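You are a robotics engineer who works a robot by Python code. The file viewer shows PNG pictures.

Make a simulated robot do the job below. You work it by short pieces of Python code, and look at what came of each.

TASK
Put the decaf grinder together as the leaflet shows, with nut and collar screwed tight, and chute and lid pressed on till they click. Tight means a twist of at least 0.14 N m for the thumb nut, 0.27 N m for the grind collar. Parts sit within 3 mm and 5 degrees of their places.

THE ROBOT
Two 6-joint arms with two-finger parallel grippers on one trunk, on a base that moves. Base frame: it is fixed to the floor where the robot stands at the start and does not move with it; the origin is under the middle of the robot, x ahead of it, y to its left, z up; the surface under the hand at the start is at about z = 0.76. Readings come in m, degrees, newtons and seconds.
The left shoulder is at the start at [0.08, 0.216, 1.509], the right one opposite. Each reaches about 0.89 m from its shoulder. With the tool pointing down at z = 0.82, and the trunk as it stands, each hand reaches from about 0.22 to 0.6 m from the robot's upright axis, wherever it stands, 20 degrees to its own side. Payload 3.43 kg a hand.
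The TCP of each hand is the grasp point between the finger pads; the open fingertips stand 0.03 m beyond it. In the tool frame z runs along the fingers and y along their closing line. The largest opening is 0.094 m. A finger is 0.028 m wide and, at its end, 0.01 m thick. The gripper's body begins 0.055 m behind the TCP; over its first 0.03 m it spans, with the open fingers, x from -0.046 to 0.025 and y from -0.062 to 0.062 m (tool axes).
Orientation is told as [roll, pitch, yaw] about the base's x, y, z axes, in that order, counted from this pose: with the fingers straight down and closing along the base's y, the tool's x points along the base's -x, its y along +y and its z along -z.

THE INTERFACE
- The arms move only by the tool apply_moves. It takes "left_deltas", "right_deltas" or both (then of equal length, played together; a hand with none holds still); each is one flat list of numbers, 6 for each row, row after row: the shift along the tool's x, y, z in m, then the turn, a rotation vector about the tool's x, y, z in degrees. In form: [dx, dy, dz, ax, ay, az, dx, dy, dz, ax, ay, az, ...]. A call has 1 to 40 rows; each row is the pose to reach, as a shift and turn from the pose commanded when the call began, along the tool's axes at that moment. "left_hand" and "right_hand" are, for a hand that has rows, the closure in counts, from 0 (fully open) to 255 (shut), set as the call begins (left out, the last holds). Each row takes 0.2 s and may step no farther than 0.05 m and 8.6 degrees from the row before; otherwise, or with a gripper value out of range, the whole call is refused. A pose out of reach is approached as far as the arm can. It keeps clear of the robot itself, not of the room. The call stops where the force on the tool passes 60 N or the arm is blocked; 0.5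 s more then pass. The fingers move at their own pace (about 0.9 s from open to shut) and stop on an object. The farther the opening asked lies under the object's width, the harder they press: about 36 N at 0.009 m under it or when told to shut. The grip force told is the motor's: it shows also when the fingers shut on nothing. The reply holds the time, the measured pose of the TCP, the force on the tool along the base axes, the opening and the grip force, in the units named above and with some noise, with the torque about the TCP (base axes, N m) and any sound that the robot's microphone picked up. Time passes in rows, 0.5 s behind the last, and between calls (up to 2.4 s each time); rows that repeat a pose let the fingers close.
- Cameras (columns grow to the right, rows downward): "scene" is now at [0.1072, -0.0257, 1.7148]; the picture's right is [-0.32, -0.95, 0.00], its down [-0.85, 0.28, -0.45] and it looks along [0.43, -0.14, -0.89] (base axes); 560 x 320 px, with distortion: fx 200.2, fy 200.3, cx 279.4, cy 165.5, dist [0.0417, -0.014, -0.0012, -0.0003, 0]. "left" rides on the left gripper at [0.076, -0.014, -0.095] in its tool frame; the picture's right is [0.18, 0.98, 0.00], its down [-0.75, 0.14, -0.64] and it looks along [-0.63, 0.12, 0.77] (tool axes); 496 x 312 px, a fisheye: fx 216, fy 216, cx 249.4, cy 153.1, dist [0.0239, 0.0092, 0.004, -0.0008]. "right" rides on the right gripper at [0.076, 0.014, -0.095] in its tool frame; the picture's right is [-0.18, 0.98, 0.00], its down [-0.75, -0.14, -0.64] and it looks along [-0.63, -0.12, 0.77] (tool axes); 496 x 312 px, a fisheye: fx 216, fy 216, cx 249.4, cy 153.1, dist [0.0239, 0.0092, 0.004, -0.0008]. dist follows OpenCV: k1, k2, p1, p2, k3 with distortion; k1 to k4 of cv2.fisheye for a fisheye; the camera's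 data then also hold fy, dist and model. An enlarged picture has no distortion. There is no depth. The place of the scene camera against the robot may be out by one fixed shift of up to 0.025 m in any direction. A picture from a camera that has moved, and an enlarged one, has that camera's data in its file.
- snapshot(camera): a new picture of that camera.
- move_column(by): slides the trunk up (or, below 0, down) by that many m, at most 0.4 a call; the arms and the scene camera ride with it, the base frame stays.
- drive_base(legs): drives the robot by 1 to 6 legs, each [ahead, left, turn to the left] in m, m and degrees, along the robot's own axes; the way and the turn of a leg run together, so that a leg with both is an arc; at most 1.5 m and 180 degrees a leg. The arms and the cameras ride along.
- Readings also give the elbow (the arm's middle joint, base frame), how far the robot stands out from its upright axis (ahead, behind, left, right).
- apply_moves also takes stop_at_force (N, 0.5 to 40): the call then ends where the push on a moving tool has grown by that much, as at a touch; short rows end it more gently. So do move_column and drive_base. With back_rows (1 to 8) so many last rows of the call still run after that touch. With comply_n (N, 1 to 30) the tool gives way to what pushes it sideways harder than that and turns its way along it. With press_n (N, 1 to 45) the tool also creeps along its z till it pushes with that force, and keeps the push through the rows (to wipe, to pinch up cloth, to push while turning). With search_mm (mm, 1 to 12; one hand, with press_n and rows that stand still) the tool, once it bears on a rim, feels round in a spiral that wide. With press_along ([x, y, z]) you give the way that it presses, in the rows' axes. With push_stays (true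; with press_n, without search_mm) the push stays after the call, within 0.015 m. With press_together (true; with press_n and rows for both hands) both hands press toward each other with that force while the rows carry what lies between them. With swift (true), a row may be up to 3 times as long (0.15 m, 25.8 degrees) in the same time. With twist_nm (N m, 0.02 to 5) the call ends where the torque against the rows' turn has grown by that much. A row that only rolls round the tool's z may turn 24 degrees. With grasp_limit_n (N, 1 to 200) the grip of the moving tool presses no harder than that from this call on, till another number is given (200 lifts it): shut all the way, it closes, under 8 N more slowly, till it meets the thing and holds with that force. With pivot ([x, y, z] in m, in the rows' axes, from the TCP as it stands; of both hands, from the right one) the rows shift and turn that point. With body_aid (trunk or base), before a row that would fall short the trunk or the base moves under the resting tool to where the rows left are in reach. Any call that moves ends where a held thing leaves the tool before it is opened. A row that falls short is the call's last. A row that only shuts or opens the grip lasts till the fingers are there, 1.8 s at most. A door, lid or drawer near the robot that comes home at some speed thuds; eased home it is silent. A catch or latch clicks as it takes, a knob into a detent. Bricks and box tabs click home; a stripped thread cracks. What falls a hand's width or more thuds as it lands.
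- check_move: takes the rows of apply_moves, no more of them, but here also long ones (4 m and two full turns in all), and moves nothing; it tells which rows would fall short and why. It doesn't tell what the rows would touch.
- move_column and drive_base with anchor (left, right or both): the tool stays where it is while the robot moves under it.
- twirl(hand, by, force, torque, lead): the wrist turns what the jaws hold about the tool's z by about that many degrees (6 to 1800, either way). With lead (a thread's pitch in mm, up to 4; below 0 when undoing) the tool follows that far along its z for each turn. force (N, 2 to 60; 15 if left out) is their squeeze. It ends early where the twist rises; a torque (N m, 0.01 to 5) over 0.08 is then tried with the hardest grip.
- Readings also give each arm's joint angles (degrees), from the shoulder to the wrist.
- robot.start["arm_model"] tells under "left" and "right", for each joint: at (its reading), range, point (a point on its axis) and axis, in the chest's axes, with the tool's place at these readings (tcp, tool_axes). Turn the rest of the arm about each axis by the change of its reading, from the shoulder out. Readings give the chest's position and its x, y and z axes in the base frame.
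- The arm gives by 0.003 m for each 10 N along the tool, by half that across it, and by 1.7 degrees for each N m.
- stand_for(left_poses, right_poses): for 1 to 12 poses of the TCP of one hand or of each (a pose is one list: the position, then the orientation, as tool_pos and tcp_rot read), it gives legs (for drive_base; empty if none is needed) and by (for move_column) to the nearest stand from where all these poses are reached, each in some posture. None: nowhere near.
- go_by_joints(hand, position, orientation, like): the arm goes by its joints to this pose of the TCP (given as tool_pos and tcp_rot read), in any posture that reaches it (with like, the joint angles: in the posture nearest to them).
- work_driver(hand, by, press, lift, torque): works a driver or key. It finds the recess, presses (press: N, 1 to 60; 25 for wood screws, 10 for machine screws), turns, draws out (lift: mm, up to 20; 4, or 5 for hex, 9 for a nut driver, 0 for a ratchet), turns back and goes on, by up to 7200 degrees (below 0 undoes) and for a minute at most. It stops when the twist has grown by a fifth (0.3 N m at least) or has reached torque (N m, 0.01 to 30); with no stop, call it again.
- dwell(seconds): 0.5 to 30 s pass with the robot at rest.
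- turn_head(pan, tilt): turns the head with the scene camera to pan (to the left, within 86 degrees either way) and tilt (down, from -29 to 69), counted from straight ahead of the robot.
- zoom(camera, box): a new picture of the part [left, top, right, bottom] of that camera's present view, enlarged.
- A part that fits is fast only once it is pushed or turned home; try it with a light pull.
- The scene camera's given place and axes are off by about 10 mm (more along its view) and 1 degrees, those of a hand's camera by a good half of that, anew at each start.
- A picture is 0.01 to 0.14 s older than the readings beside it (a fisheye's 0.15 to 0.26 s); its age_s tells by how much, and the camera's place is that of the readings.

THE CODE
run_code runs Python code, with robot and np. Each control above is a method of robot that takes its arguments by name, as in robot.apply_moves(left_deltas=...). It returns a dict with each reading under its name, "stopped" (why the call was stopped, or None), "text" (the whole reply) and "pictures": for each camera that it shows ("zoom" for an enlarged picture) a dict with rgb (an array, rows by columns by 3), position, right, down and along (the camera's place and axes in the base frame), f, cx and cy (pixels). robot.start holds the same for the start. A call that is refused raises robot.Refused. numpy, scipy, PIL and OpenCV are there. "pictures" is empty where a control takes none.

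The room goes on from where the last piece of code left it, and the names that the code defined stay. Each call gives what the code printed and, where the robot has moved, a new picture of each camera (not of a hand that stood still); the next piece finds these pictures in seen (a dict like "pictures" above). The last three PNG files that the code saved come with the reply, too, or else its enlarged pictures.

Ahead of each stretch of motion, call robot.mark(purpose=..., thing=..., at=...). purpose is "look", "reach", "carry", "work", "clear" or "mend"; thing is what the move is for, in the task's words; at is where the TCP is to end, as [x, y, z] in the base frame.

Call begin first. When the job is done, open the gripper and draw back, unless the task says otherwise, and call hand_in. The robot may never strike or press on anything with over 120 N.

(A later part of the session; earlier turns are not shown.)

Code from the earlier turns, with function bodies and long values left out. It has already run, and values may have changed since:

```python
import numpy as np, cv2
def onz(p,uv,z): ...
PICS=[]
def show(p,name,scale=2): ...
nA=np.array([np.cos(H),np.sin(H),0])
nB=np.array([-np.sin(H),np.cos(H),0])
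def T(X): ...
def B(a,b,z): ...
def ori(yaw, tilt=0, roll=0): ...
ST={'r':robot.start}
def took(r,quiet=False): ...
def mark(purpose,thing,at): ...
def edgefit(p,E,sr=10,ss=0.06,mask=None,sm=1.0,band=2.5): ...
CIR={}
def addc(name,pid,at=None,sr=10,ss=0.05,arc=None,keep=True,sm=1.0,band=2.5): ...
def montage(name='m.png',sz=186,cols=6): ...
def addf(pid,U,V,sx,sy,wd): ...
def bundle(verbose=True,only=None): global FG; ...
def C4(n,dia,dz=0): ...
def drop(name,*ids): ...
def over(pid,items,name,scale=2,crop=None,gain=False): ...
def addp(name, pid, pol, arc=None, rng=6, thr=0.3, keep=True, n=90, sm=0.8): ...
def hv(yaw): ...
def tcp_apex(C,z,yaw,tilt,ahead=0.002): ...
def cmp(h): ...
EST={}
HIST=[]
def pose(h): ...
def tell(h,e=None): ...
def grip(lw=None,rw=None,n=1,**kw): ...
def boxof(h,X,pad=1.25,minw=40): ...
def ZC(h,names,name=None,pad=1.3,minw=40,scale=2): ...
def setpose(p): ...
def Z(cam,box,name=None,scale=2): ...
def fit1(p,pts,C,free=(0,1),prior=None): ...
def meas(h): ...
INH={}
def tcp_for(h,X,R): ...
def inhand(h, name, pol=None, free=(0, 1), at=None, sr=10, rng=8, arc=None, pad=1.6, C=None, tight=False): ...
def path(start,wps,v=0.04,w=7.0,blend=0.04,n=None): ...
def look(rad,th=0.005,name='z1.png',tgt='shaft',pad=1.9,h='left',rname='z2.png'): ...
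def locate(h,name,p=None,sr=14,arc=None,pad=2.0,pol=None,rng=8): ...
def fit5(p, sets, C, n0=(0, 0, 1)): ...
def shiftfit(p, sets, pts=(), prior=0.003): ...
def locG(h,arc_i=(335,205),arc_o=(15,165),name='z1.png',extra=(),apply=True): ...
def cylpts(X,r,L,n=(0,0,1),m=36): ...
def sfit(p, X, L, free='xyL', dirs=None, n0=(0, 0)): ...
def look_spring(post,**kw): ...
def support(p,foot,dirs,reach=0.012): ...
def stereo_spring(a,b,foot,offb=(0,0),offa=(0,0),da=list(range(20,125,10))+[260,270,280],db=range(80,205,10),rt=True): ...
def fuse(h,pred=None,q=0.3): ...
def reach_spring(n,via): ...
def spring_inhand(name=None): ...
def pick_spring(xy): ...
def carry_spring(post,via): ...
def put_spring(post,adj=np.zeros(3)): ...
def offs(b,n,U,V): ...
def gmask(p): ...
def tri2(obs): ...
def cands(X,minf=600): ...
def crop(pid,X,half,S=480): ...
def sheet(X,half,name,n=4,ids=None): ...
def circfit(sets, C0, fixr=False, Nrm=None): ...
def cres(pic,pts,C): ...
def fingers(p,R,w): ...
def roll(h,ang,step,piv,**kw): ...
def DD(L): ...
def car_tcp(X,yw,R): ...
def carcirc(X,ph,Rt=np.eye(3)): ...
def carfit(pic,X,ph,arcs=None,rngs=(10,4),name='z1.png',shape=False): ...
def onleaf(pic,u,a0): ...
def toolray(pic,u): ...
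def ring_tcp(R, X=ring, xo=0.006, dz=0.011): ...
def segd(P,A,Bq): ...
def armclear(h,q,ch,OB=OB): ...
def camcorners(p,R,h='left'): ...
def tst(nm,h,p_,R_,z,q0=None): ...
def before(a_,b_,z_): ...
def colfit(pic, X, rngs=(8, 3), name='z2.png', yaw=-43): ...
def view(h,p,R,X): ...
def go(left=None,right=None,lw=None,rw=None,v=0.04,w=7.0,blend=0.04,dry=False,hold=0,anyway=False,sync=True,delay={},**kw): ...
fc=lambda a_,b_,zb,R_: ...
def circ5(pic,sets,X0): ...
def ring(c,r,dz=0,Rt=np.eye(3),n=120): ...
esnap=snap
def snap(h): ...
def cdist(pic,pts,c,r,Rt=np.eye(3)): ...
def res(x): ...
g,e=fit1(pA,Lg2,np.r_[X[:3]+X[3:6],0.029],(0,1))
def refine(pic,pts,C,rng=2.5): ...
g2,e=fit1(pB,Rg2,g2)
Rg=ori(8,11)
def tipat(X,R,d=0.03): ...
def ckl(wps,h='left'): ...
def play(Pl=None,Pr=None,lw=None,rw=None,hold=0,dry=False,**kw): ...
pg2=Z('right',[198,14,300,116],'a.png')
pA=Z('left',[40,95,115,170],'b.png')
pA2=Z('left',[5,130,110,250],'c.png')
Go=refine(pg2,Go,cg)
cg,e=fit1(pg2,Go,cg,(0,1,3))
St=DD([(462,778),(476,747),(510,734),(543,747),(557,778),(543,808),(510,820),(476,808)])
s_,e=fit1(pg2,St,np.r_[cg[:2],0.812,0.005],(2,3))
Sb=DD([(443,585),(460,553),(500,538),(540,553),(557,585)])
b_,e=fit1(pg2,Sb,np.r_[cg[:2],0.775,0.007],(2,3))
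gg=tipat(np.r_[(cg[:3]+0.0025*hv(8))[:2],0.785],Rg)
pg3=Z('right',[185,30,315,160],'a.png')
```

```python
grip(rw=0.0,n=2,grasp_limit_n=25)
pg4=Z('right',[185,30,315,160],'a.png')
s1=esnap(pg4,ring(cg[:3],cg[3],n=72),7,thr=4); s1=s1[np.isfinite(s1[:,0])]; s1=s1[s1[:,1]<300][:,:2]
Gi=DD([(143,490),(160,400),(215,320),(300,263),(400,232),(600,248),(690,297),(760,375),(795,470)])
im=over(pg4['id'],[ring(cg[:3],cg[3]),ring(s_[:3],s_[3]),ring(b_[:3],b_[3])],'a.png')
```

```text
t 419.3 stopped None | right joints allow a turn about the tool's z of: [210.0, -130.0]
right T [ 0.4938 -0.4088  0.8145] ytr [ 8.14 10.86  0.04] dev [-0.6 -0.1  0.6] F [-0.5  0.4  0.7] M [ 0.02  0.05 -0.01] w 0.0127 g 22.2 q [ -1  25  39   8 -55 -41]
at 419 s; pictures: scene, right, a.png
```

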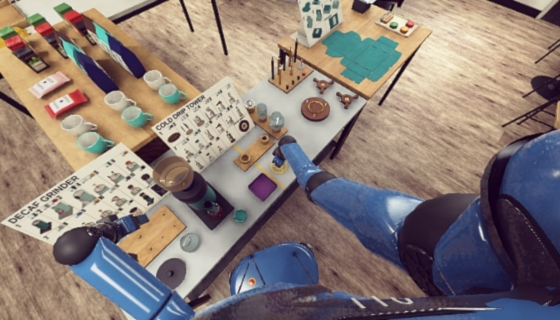

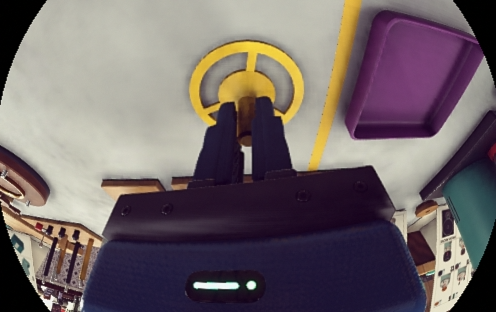

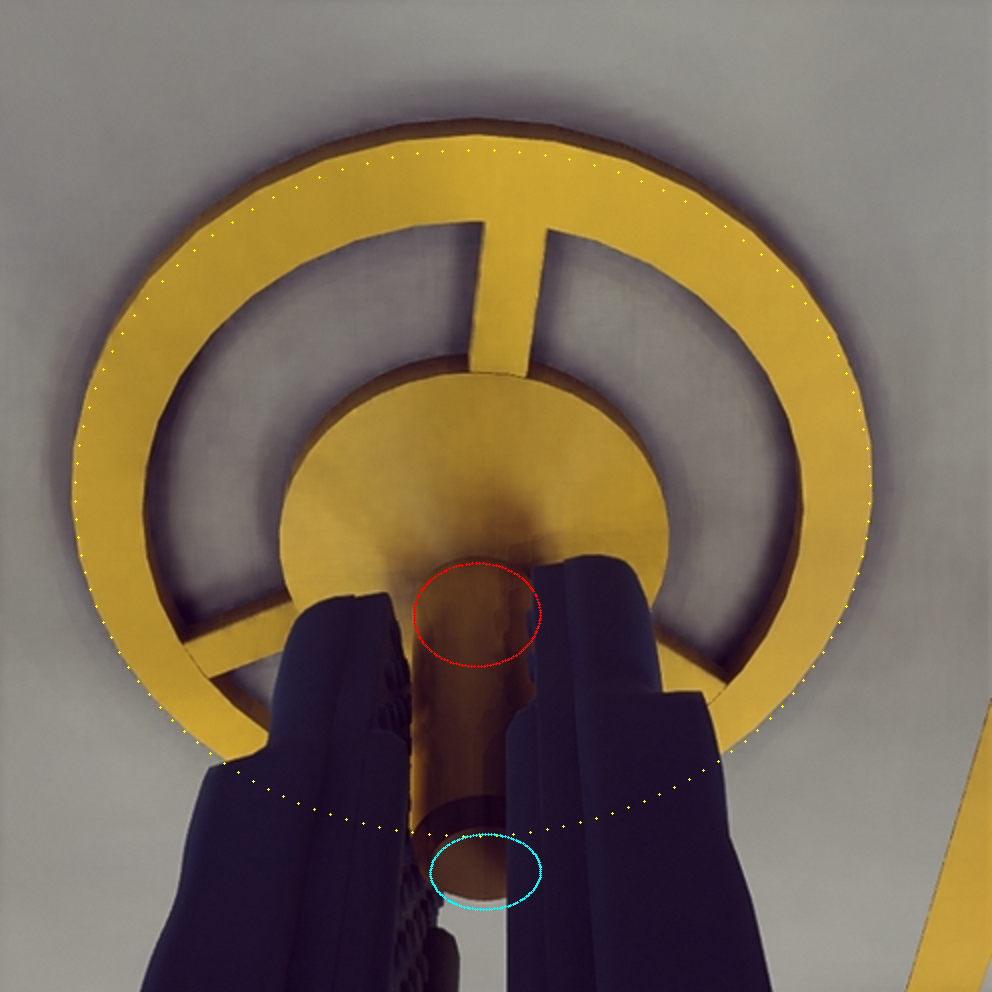

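```python
Go=DD([(72,490),(90,375),(150,270),(240,197),(350,151),(480,134),(610,153),(720,203),(805,283),(858,385),(873,480),(855,590),(800,685),(740,745),(100,610),(160,705),(215,750)])
cg2,e=fit1(pg4,Go,cg,(0,1,2)); Go=refine(pg4,Go,cg2); cg2,e=fit1(pg4,Go,cg2,(0,1,2)); print(T(cg2[:3]),e)
xg,_=circ5(pg4,[(pg4,Go,cg[3],0,np.zeros(3))],cg2[:3])
pR,RR=EST['right']
INH['right']=RR.T@(cg2[:3]-pR); print(INH['right'])
Rq=ori(-13,11)
HC=B(0.6342,-0.0303,1.113)   # hopper rim centre as the right camera saw the gasket
gh2=tcp_for('right',[HC[0],HC[1],1.131],Rq); print(T(gh2))
wr=[(pR+[0,0,0.05],Rg,0.03),(B(0.55,-0.30,1.09),ori(0,11),0.06),(B(0.61,-0.165,1.185),ori(-8,11),0.04),(gh2,Rq)]
A=go(right=wr,v=0.04,dry=True)
for p_,R_ in A['right']: 
    n_=p_+R_@INH['right']; print(T(n_).round(3), round(np.linalg.norm((n_-HC)[:2]),3))
```

```text
[ 0.4957 -0.4085  0.7637] 0.14065389073033494
centre [ 0.4957 -0.4084  0.7638] normal leans (a,b) deg [0.03 0.05] med 0.08
[0.0077 0.0001 0.0502]
[ 0.6322 -0.0299  1.1818]
right rows 18 ik worst 0.0 qmin [ -48.   16.    0.   47.   -6. -115.  -40.] qmax [ -1.  42.   0.  96.   8. -60.  29.]
every row is in reach
[ 0.496 -0.408  0.782] 0.403
[ 0.499 -0.403  0.821] 0.397
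[ 0.507 -0.388  0.857] 0.379
[ 0.515 -0.371  0.893] 0.36
[ 0.524 -0.354  0.928] 0.341
[ 0.533 -0.337  0.963] 0.323
[ 0.542 -0.319  0.998] 0.303
[ 0.552 -0.298  1.03 ] 0.28
[ 0.565 -0.272  1.058] 0.251
[ 0.578 -0.241  1.08 ] 0.219
[ 0.592 -0.211  1.102] 0.185
[ 0.605 -0.179  1.123] 0.151
[ 0.615 -0.142  1.133] 0.113
[ 0.622 -0.102  1.133] 0.073
[ 0.629 -0.063  1.132] 0.033
[ 0.633 -0.039  1.131] 0.009
[ 0.634 -0.031  1.131] 0.001
[ 0.634 -0.03   1.131] 0.0
at 419 s; pictures: scene
```

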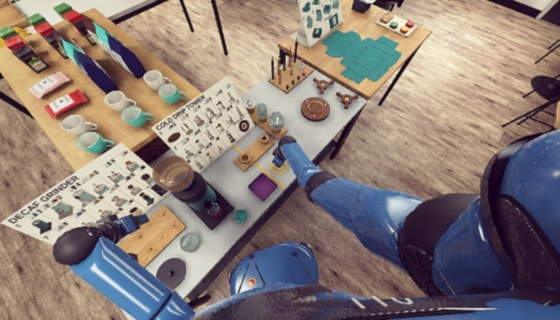

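```python
wr=[(pR+[0,0,0.05],Rg,0.03),(B(0.56,-0.31,1.10),ori(0,11),0.06),(B(0.63,-0.18,1.186),ori(-8,11),0.04),(gh2,Rq)]
mark('carry','finger guard',tcp_for('right',[HC[0],HC[1],1.052],Rq))
go(right=wr,v=0.04,hold=2)
pg5=Z('right',[165,20,330,175],'a.png')
pA2=Z('left',[20,140,100,230],'c.png')
print(pg5['id'])
```

```text
t 423.6 stopped None | right joints allow a turn about the tool's z of: [140.0, -200.0]
right T [ 0.6328 -0.03    1.1818] ytr [-12.91  11.15   0.02] dev [ 1.5 -0.3  0.1] F [ 1.  -1.2  0. ] M [-0.04 -0.03 -0.02] w 0.0127 g 21.3 q [ -48   41   78   -6 -110   28]
305
at 424 s; pictures: scene, right, a.png, c.png
```

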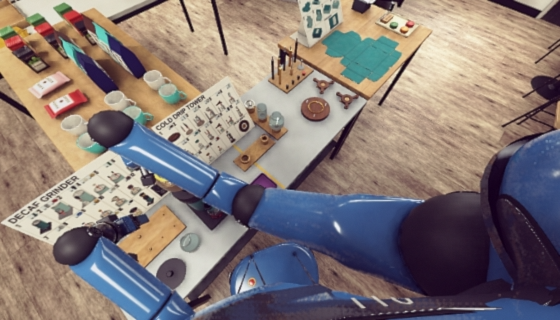

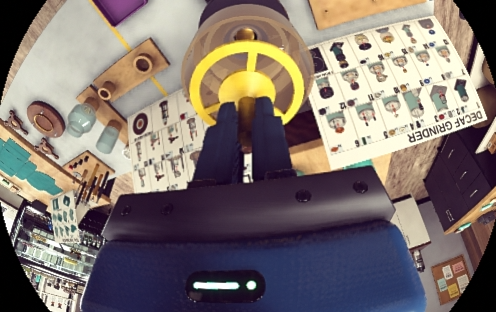

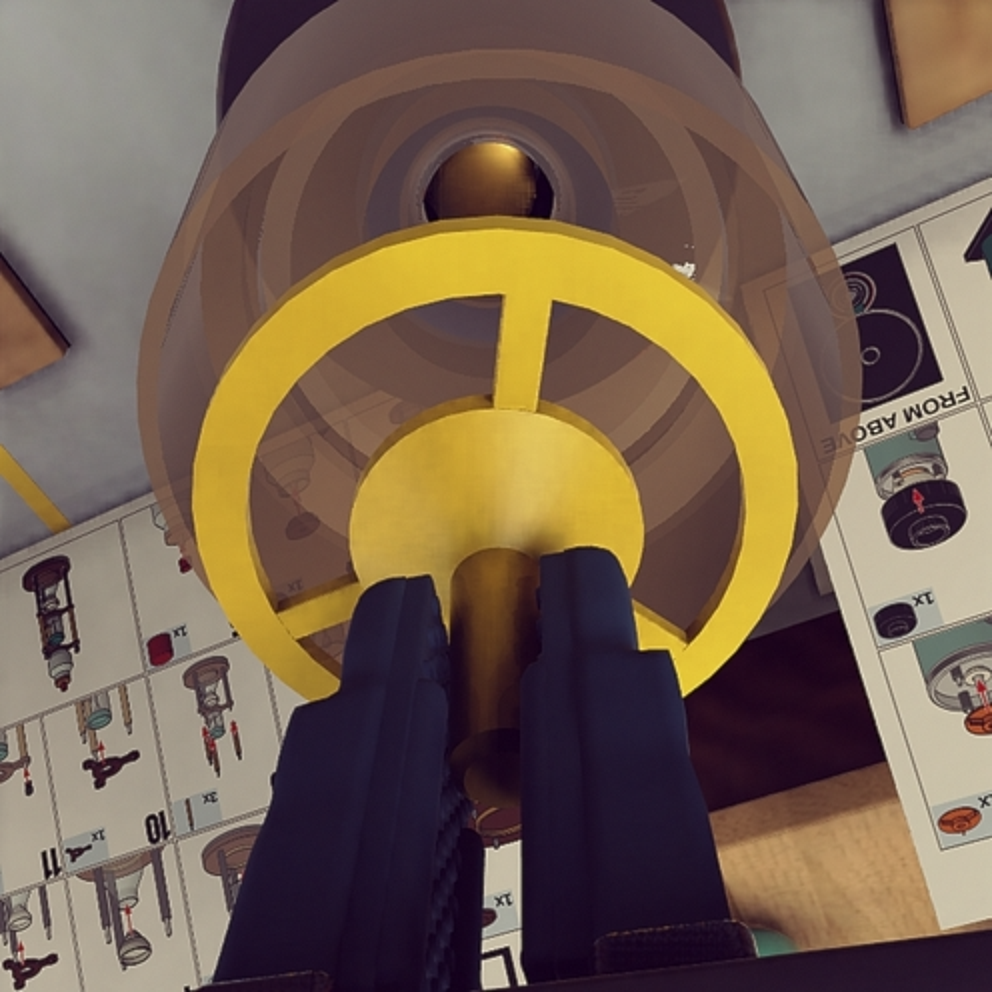

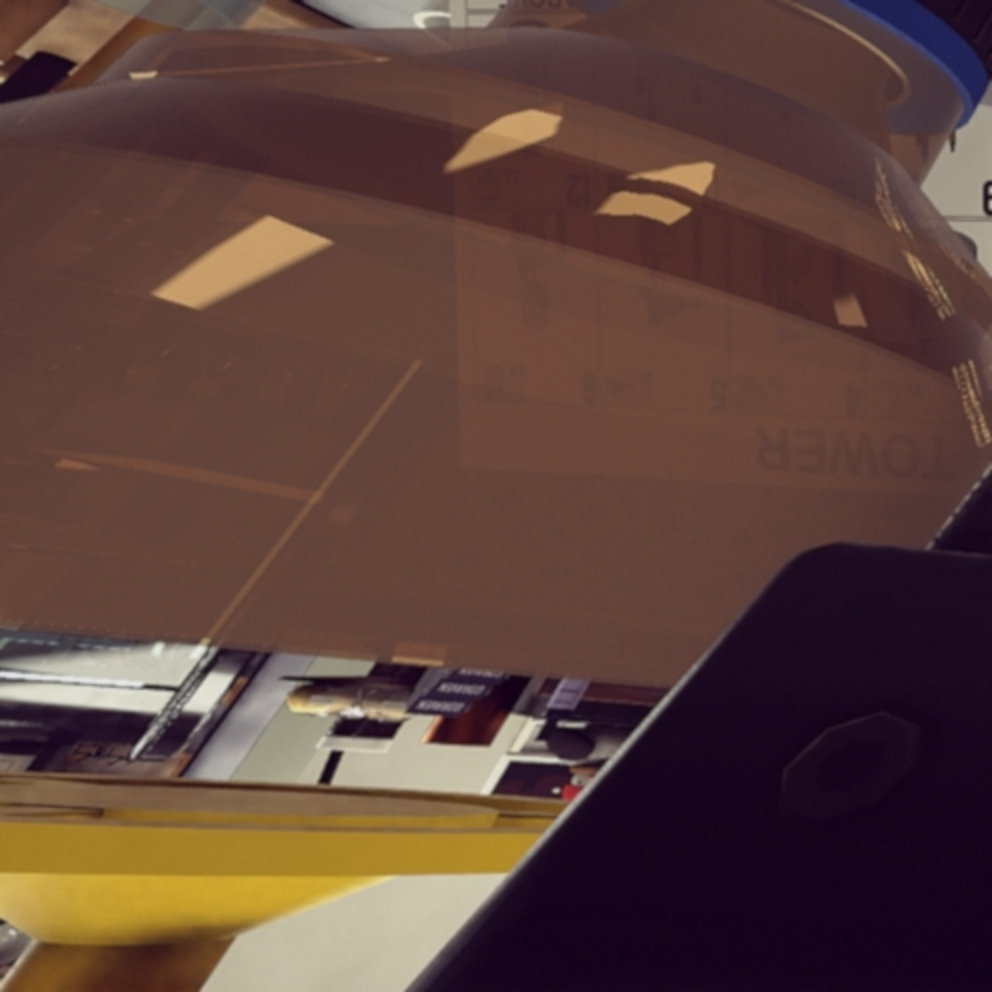

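```python
Ho=DD([(138,390),(146,320),(180,235),(240,150),(320,90),(410,57),(500,48),(590,59),(680,100),(760,165),(822,245),(855,330),(861,400),(848,480),(815,550),(148,470),(180,545)])
hr,e=fit1(pg5,Ho,np.r_[HC,0.0568],(0,1,2)); Ho=refine(pg5,Ho,hr); hr,e=fit1(pg5,Ho,hr,(0,1,2)); print('rim',T(hr[:3]),e)
xh,_=circ5(pg5,[(pg5,Ho,0.0568,0,np.zeros(3))],hr[:3])
Go=DD([(192,510),(205,420),(250,335),(320,273),(400,240),(495,228),(590,242),(675,285),(742,345),(785,420),(798,500),(783,585),(740,650),(700,685),(212,595),(250,650),(295,692)])
gr,e=fit1(pg5,Go,np.r_[HC[:2],1.131,cg[3]],(0,1,2)); Go=refine(pg5,Go,gr); gr,e=fit1(pg5,Go,gr,(0,1,2)); print('guard',T(gr[:3]),e)
xg,_=circ5(pg5,[(pg5,Go,cg[3],0,np.zeros(3))],gr[:3])
print('guard-rim',T(gr[:3]-hr[:3])*1000, 'in hand',EST['right'][1].T@(gr[:3]-EST['right'][0]))
over(pg5['id'],[ring(hr[:3],0.0568),ring(hr[:3],0.0539),ring(gr[:3],gr[3]),ring(hr[:3],0.0458,-0.0646),ring(hr[:3],0.0401,-0.0646),ring(hr[:3],0.0135,-0.1135)],'a.png')
```

```text
rim [ 0.6343 -0.0288  1.1123] 0.801134247270407
centre [ 0.6345 -0.029   1.1126] normal leans (a,b) deg [-1.67 -0.44] med 0.13
guard [ 0.635  -0.0303  1.1311] 0.16435168015720855
centre [ 0.635  -0.0303  1.1311] normal leans (a,b) deg [-0.13 -0.21] med 0.04
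guard-rim [ 0.6471 -1.4958 18.86  ] in hand [0.0077 0.0002 0.0501]
at 424 s; pictures: a.png
```

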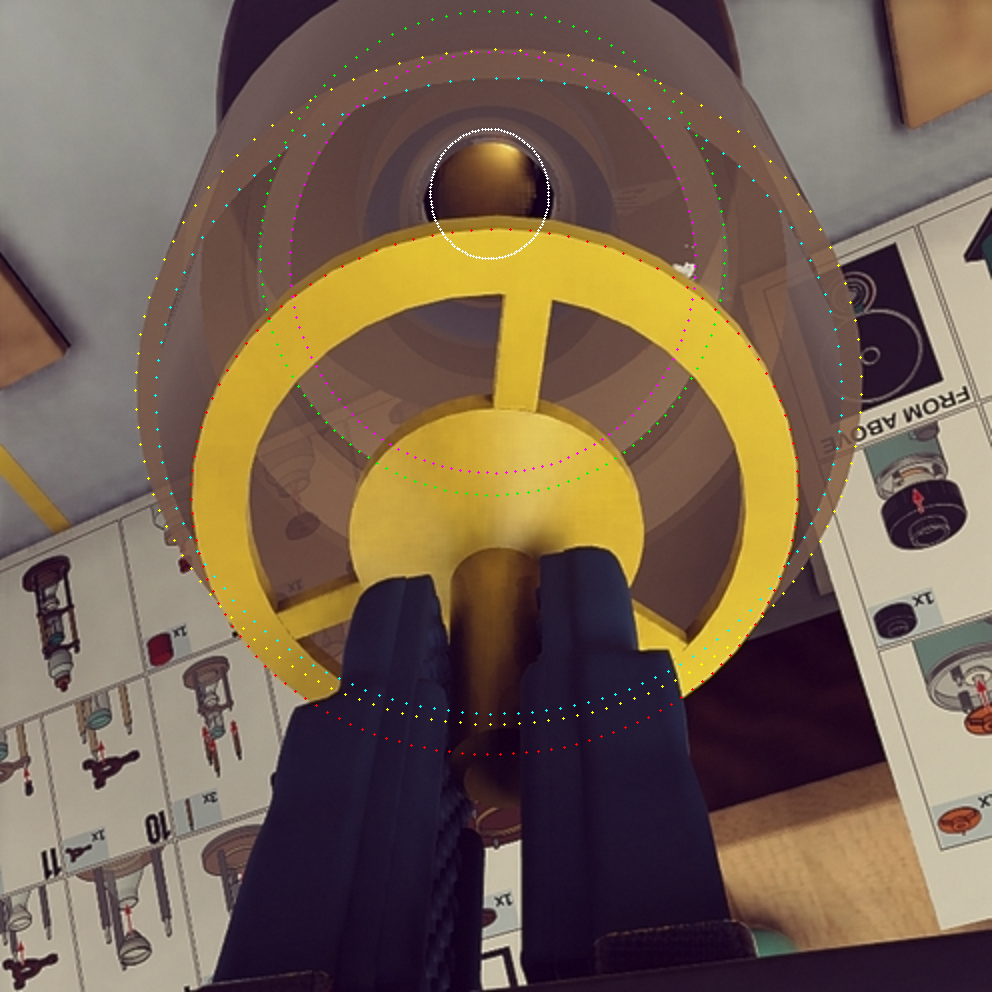

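```python
pA3=Z('left',[4,150,84,230],'a.png')
over(pA3['id'],[ring(hr[:3]+(g[:3]-g2[:3]),0.0568),ring(gr[:3]+(g[:3]-g2[:3]),gr[3]),ring(hr[:3]+(g[:3]-g2[:3]),0.0568,-0.042)],'a.png')
pz=Z('right',[215,20,285,75],'b.png')
print(T(g[:3]-g2[:3]))
```

```text
[-0.001  -0.0027 -0.0022]
at 424 s; pictures: a.png, b.png
```

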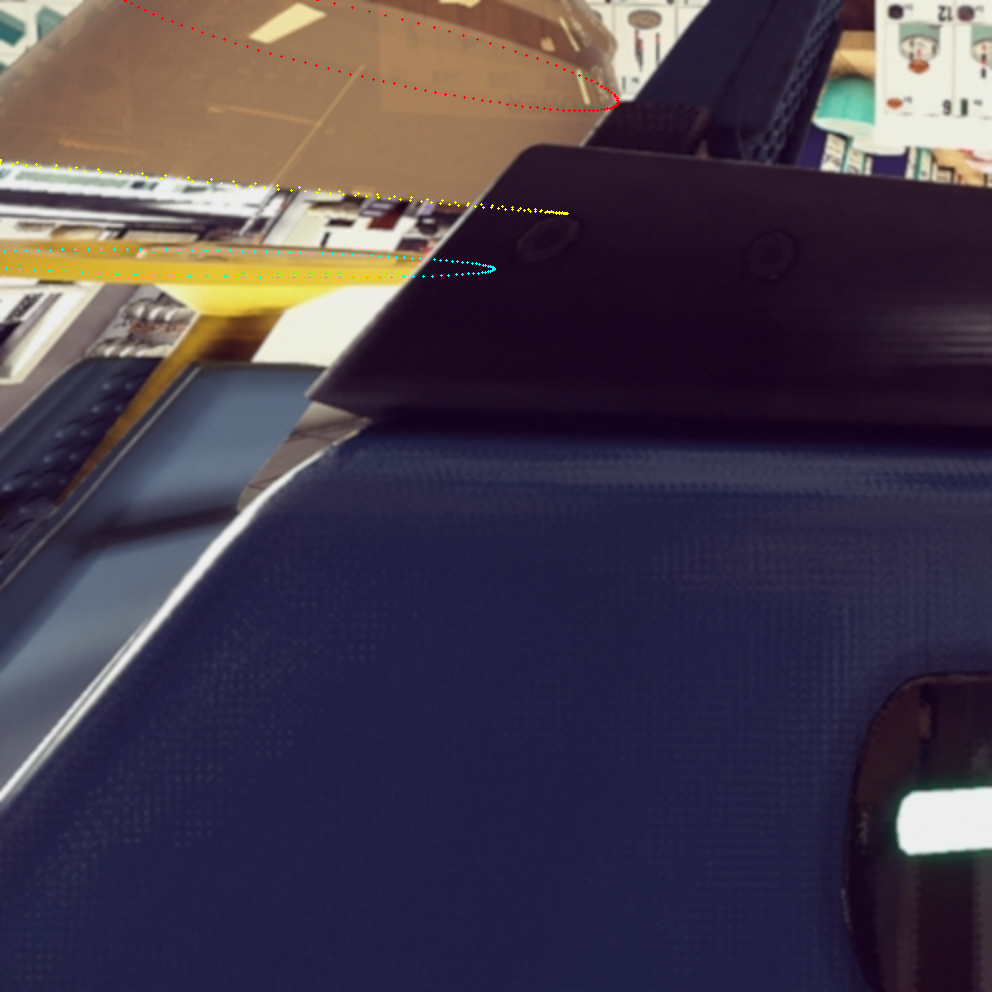

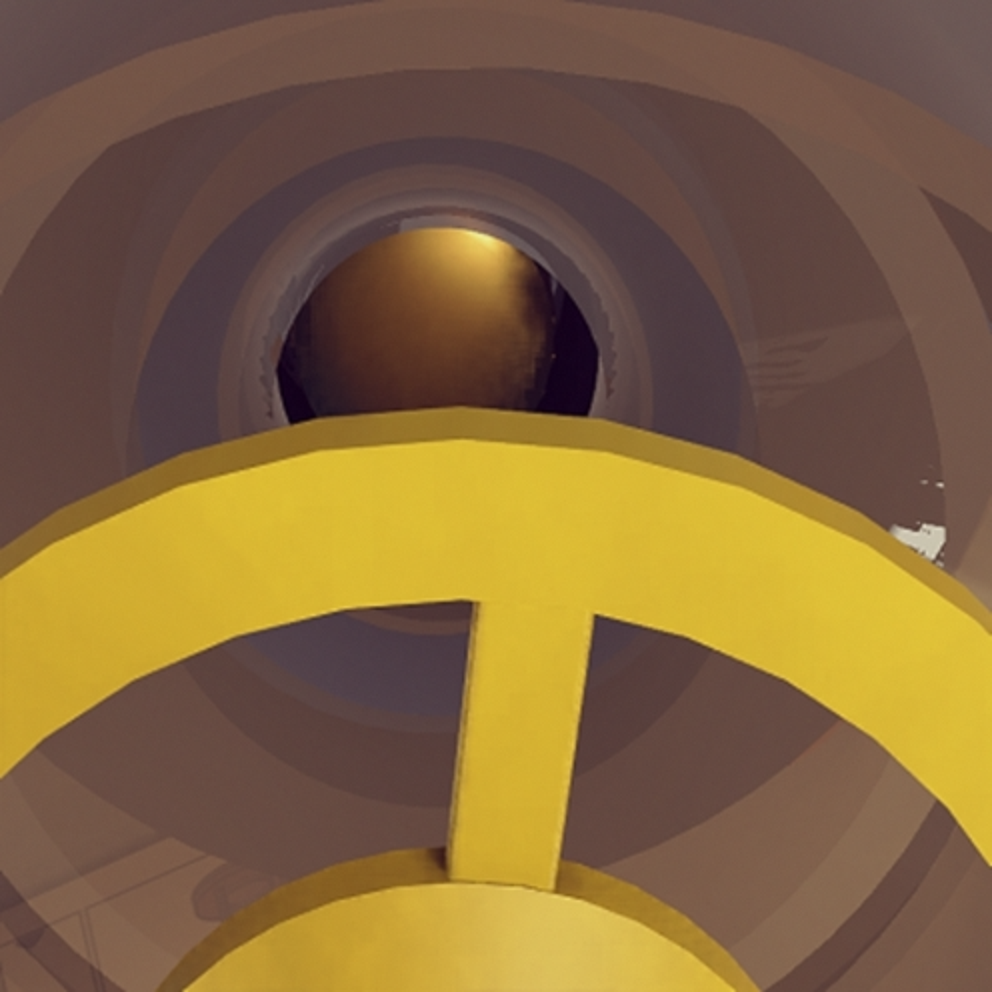

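```python
pR,RR=EST['right']
tgt=np.r_[hr[:2],1.0625]-0.0004*nB
go(right=[(pR+tgt-gr[:3],Rq)],v=0.02,hold=2)
pg6=Z('right',[175,22,320,167],'a.png')
pA3=Z('left',[20,110,110,200],'b.png')
pR,RR=EST['right']; gc=pR+RR@INH['right']
over(pg6['id'],[ring(hr[:3],0.0568),ring(hr[:3],0.0539),ring(gc,gr[3]),ring(hr[:3],0.0458,-0.0646),ring(hr[:3],0.0401,-0.0646)],'c.png')
```

```text
t 425.5 stopped None | right joints allow a turn about the tool's z of: [140.0, -200.0]
right T [ 0.6324 -0.0291  1.1131] ytr [-13.11  11.14   0.06] dev [ 1.5 -1.1 -0.4] F [-0.5  0.5 -1. ] M [-0.01 -0.01  0.02] w 0.0127 g 21.9 q [ -48   38   72   -6 -100   30]
at 426 s; pictures: scene, right, a.png, b.png, c.png
```

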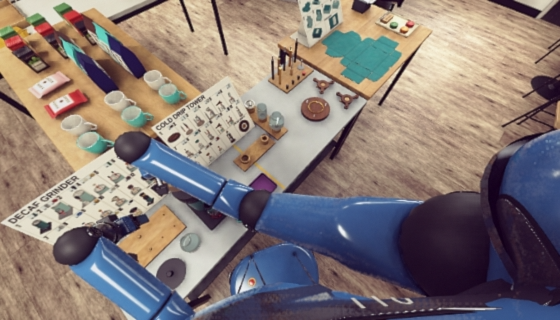

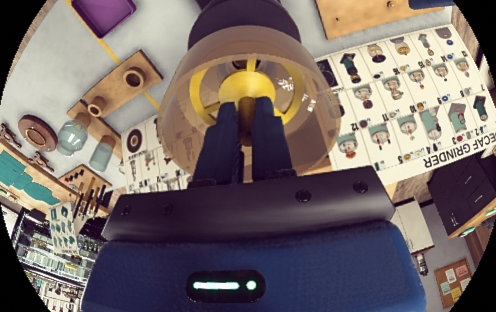

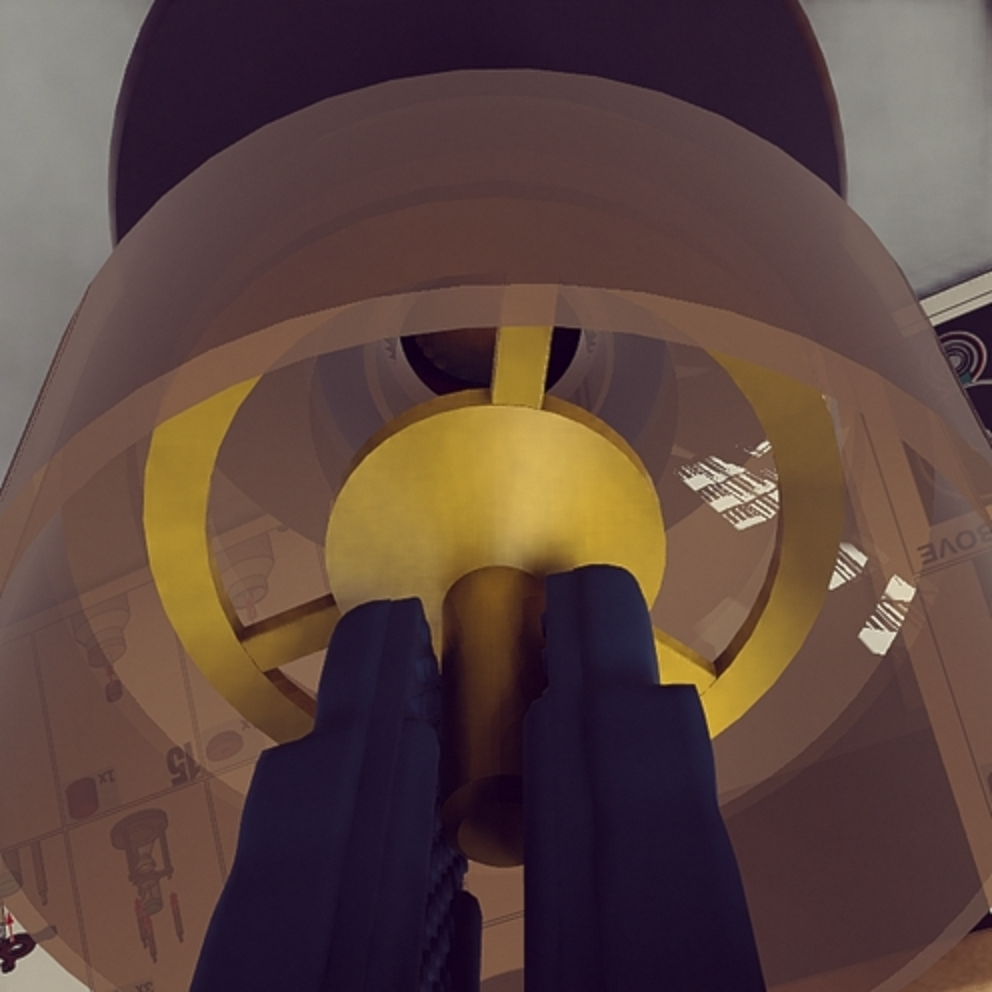

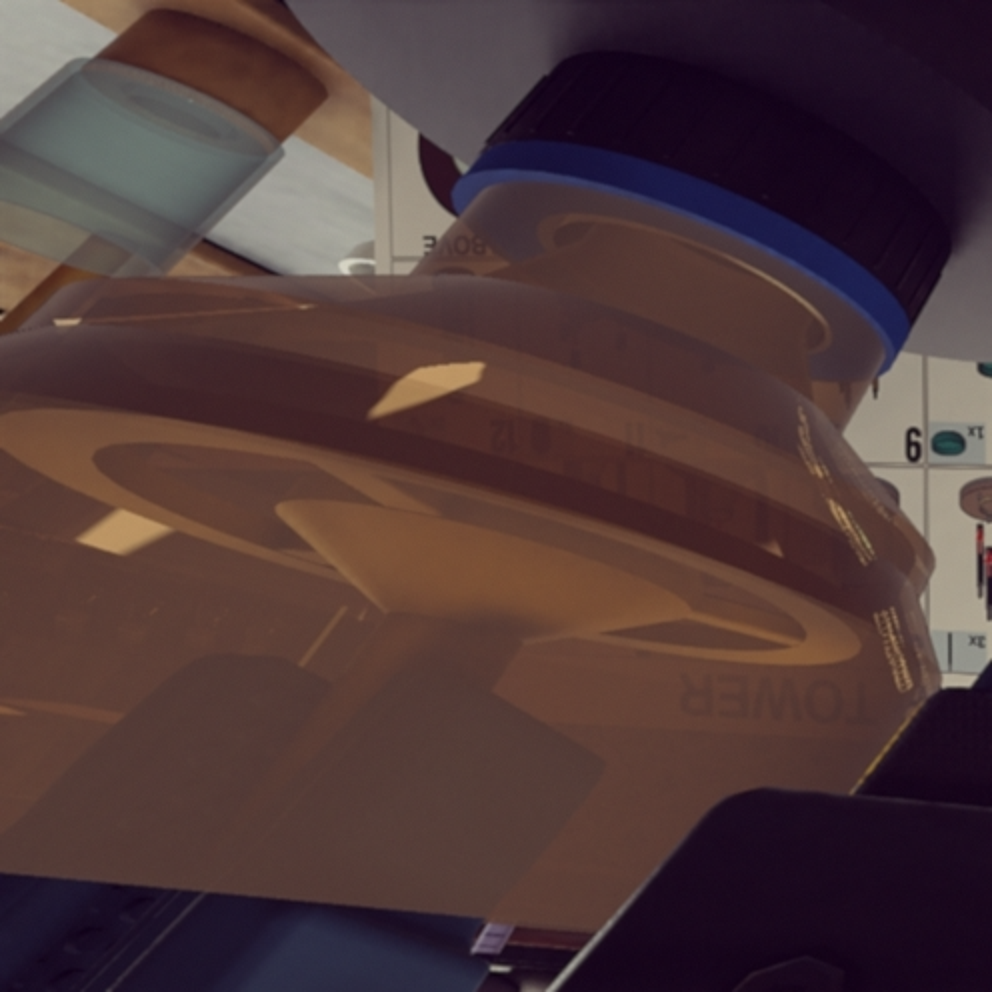

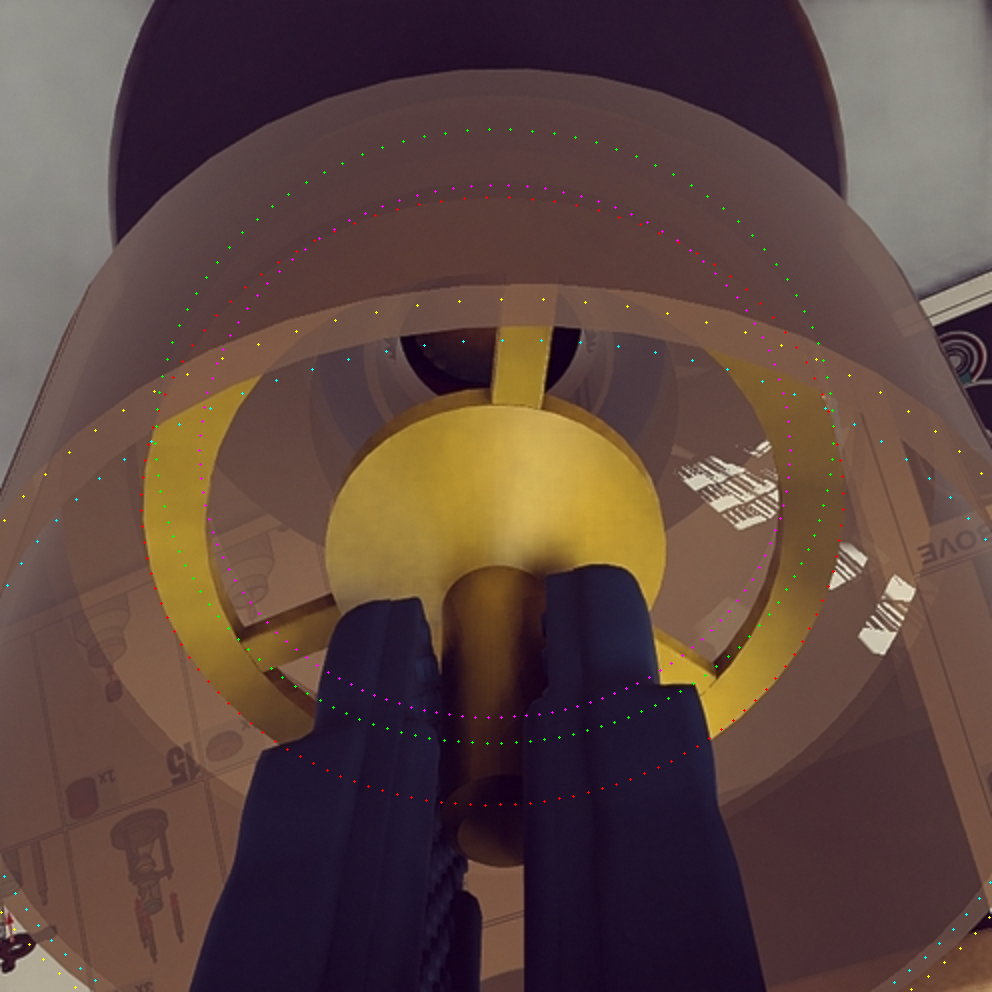

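```python
pg7=Z('right',[150,40,345,200],'a.png')
s1=esnap(pg7,ring(hr[:3]-0.001*nA,0.0568,n=120),4,thr=1.5); s1=s1[np.isfinite(s1[:,0])]
s1=s1[~((s1[:,0]>120)&(s1[:,0]<380)&(s1[:,1]>300))][:,:2]
h7,e=fit1(pg7,s1,hr,(0,1,2)); print('rim',T(h7[:3]),e,len(s1))
xh,_=circ5(pg7,[(pg7,s1,0.0568,0,np.zeros(3))],h7[:3])
print('guard-rim',T(gc-h7[:3])*1000)
over(pg7['id'],[ring(h7[:3],0.0568),ring(h7[:3],0.0539),ring(gc,gr[3])],'a.png')
Lr=DD([(5,412),(60,409),(150,419),(300,449),(450,487),(600,532),(750,585),(830,621),(858,648),(830,662),(750,660),(10,447),(80,492),(200,543)])
gl,e=fit1(pA3,Lr,np.r_[g[:2],1.0603,gr[3]],(0,1,2)); Lr=refine(pA3,Lr,gl); gl,e=fit1(pA3,Lr,gl,(0,1,2)); print('guard-gasket (left)',T(gl[:3]-g[:3])*1000,e)
over(pA3['id'],[ring(gl[:3],gl[3]),ring(g[:3],0.029),ring(g[:3]+[0,0,0.0365],0.0458)],'b.png')
```

```text
rim [ 0.6334 -0.0284  1.1118] 1.2262925529386202 81
centre [ 0.6335 -0.0283  1.1116] normal leans (a,b) deg [0.43 0.03] med 0.28
guard-rim [  1.0822  -1.0477 -49.4716]
guard-gasket (left) [ 0.5294 -1.2157 52.7839] 1.8591697458428638
at 426 s; pictures: a.png, b.png
```

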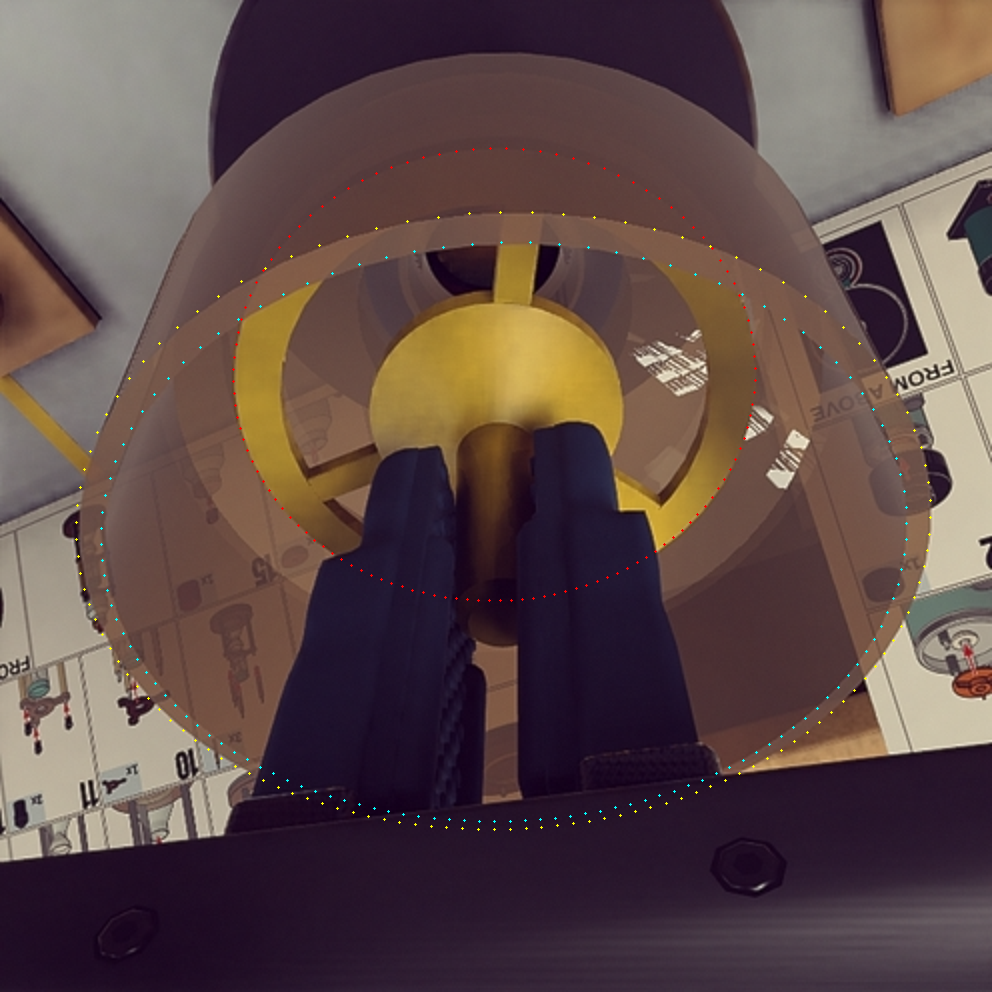

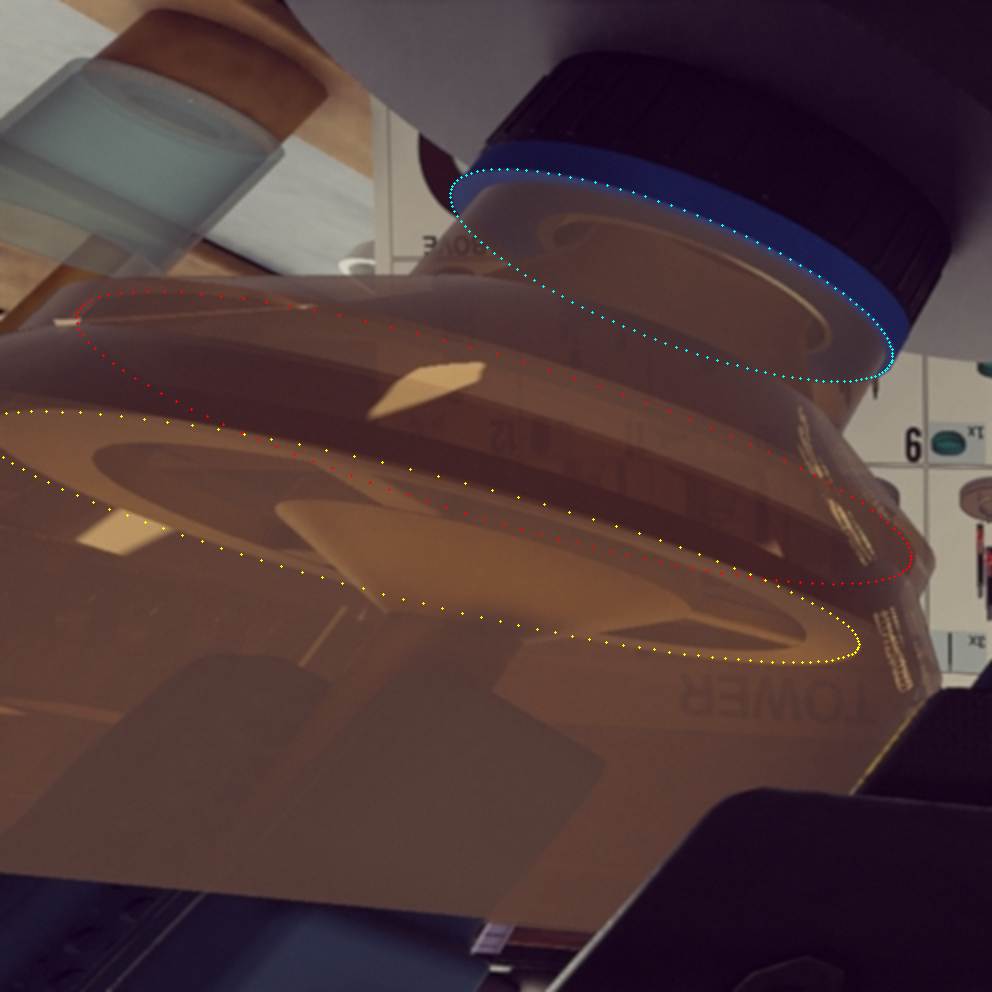

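```python
pR,RR=EST['right']
dd=-0.0008*nA+0.0010*nB
L=[dd-[0,0,0.002]]+[dd-[0,0,z] for z in np.arange(0.005,0.0191,0.002)]
rows_=[]
for d_ in L: rows_+=list(RR.T@np.array(d_))+[0,0,0]
r=took(robot.apply_moves(right_deltas=[float(v) for v in rows_],stop_at_force=3)); fuse('right'); tell('right')
pg7=Z('right',[150,40,345,200],None); pg6=Z('right',[175,22,320,167],'a.png')
pA3=Z('left',[20,110,110,200],'b.png')
```

```text
t 427.7 stopped stopped in row 8 (right hand): the force on the tool changed by as much as was asked; the commanded pose now lies on the row's line, as far along as the tool got | right joints allow a turn about the tool's z of: [140.0, -200.0] ; stopped in row 8 (right hand): the force on the tool changed by as much as was asked; the commanded pose now lies on the row's line, as far along as the tool got
right T [ 0.633  -0.0294  1.1009] ytr [-13.18  10.93   0.04] dev None F [0.1 0.3 0.8] M [-0.01  0.03 -0.02] w 0.0127 g 21.4 q [-48  37  70  -6 -98  30]
at 428 s; pictures: scene, right, a.png, b.png
```

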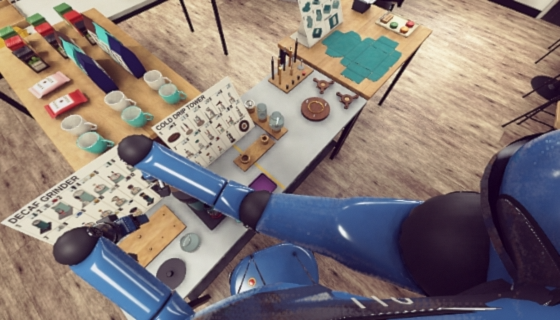

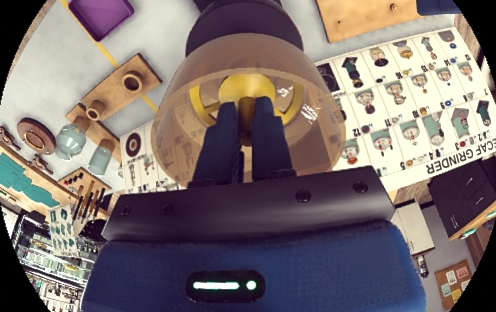

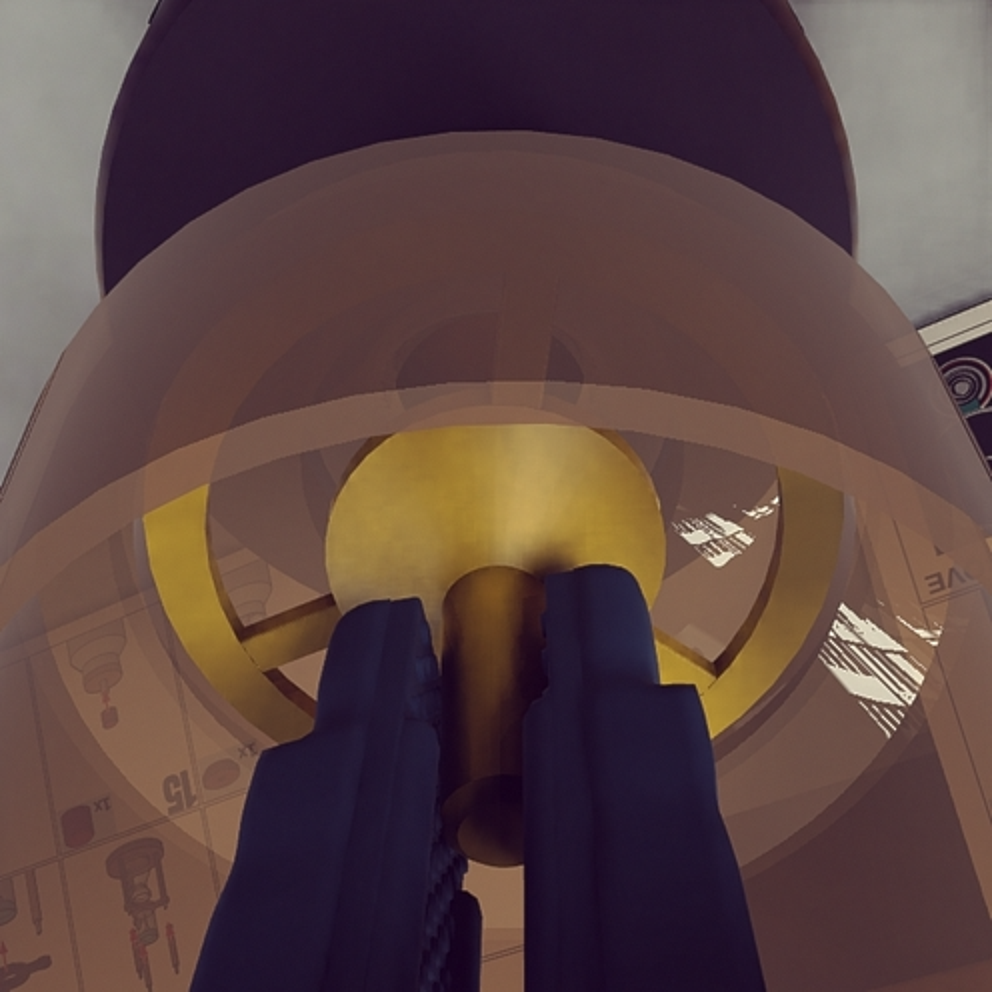

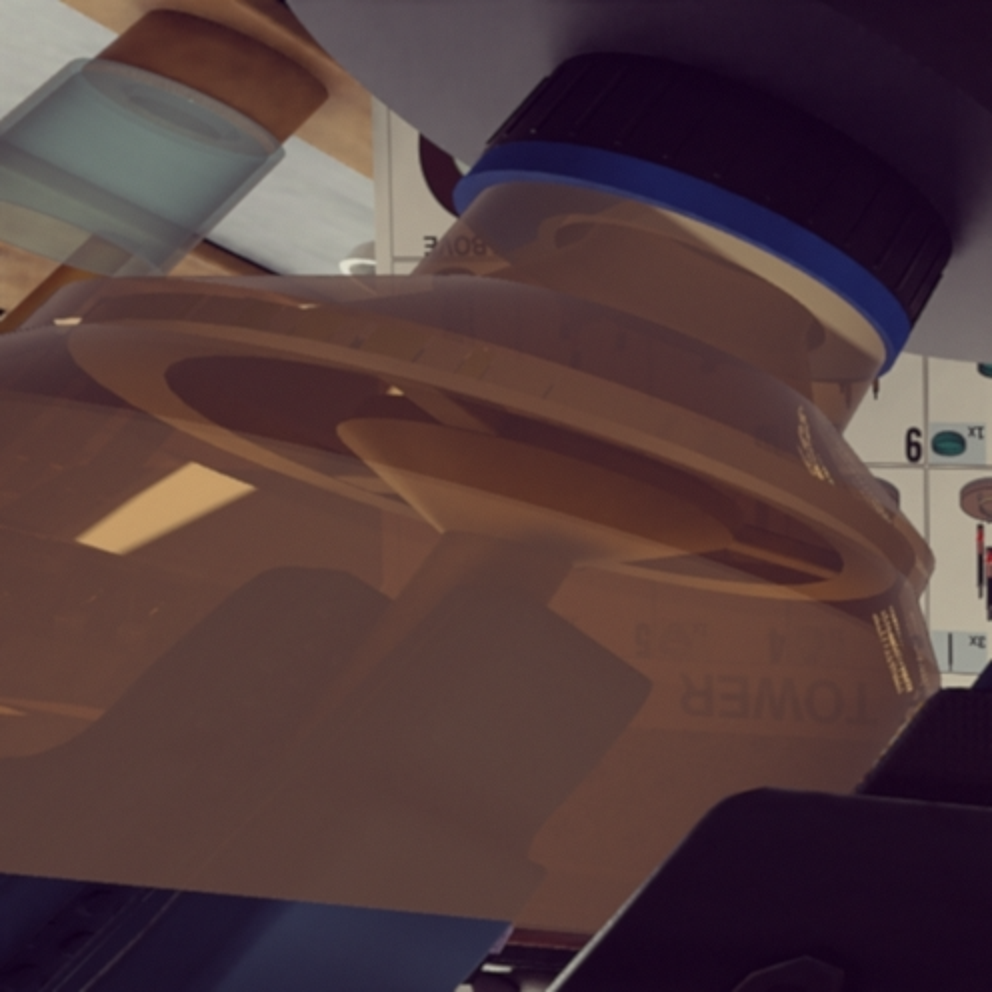

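```python
for uv in [(905,487),(945,465),(820,475),(850,480),(832,385),(905,355)]:
    print(uv,T(onz(PICS[283],DD([uv]),0.0)).round(2),T(onz(PICS[283],DD([uv]),0.3)).round(2))
print(robot.start['stands out'] if 'stands out' in robot.start else '', ST['r']['robot x, y, heading'], T(np.r_[ST['r']['robot x, y, heading'][:2],0]))
print(len(HIST))
r=robot.snapshot(camera='scene'); show(r['pictures']['scene'],'a.png')
show(robot.start['pictures']['scene'],'b.png')
```

```text
(905, 487) [-1.94  3.8   0.  ] [-1.23  2.61  0.3 ]
(945, 465) [-2.4   3.69  0.  ] [-1.56  2.54  0.3 ]
(820, 475) [-0.65  2.56  0.  ] [-0.3   1.73  0.3 ]
(850, 480) [-1.01  2.91  0.  ] [-0.56  1.98  0.3 ]
(832, 385) [-0.45  1.43  0.  ] [-0.16  0.92  0.3 ]
(905, 355) [-0.91  1.42  0.  ] [-0.49  0.91  0.3 ]
[0.621, 0.332, 0.325, 0.304] [0.101, 0.0037, -42.5] [0.0975 0.0267 0.    ]
150
at 428 s; pictures: a.png, b.png
```

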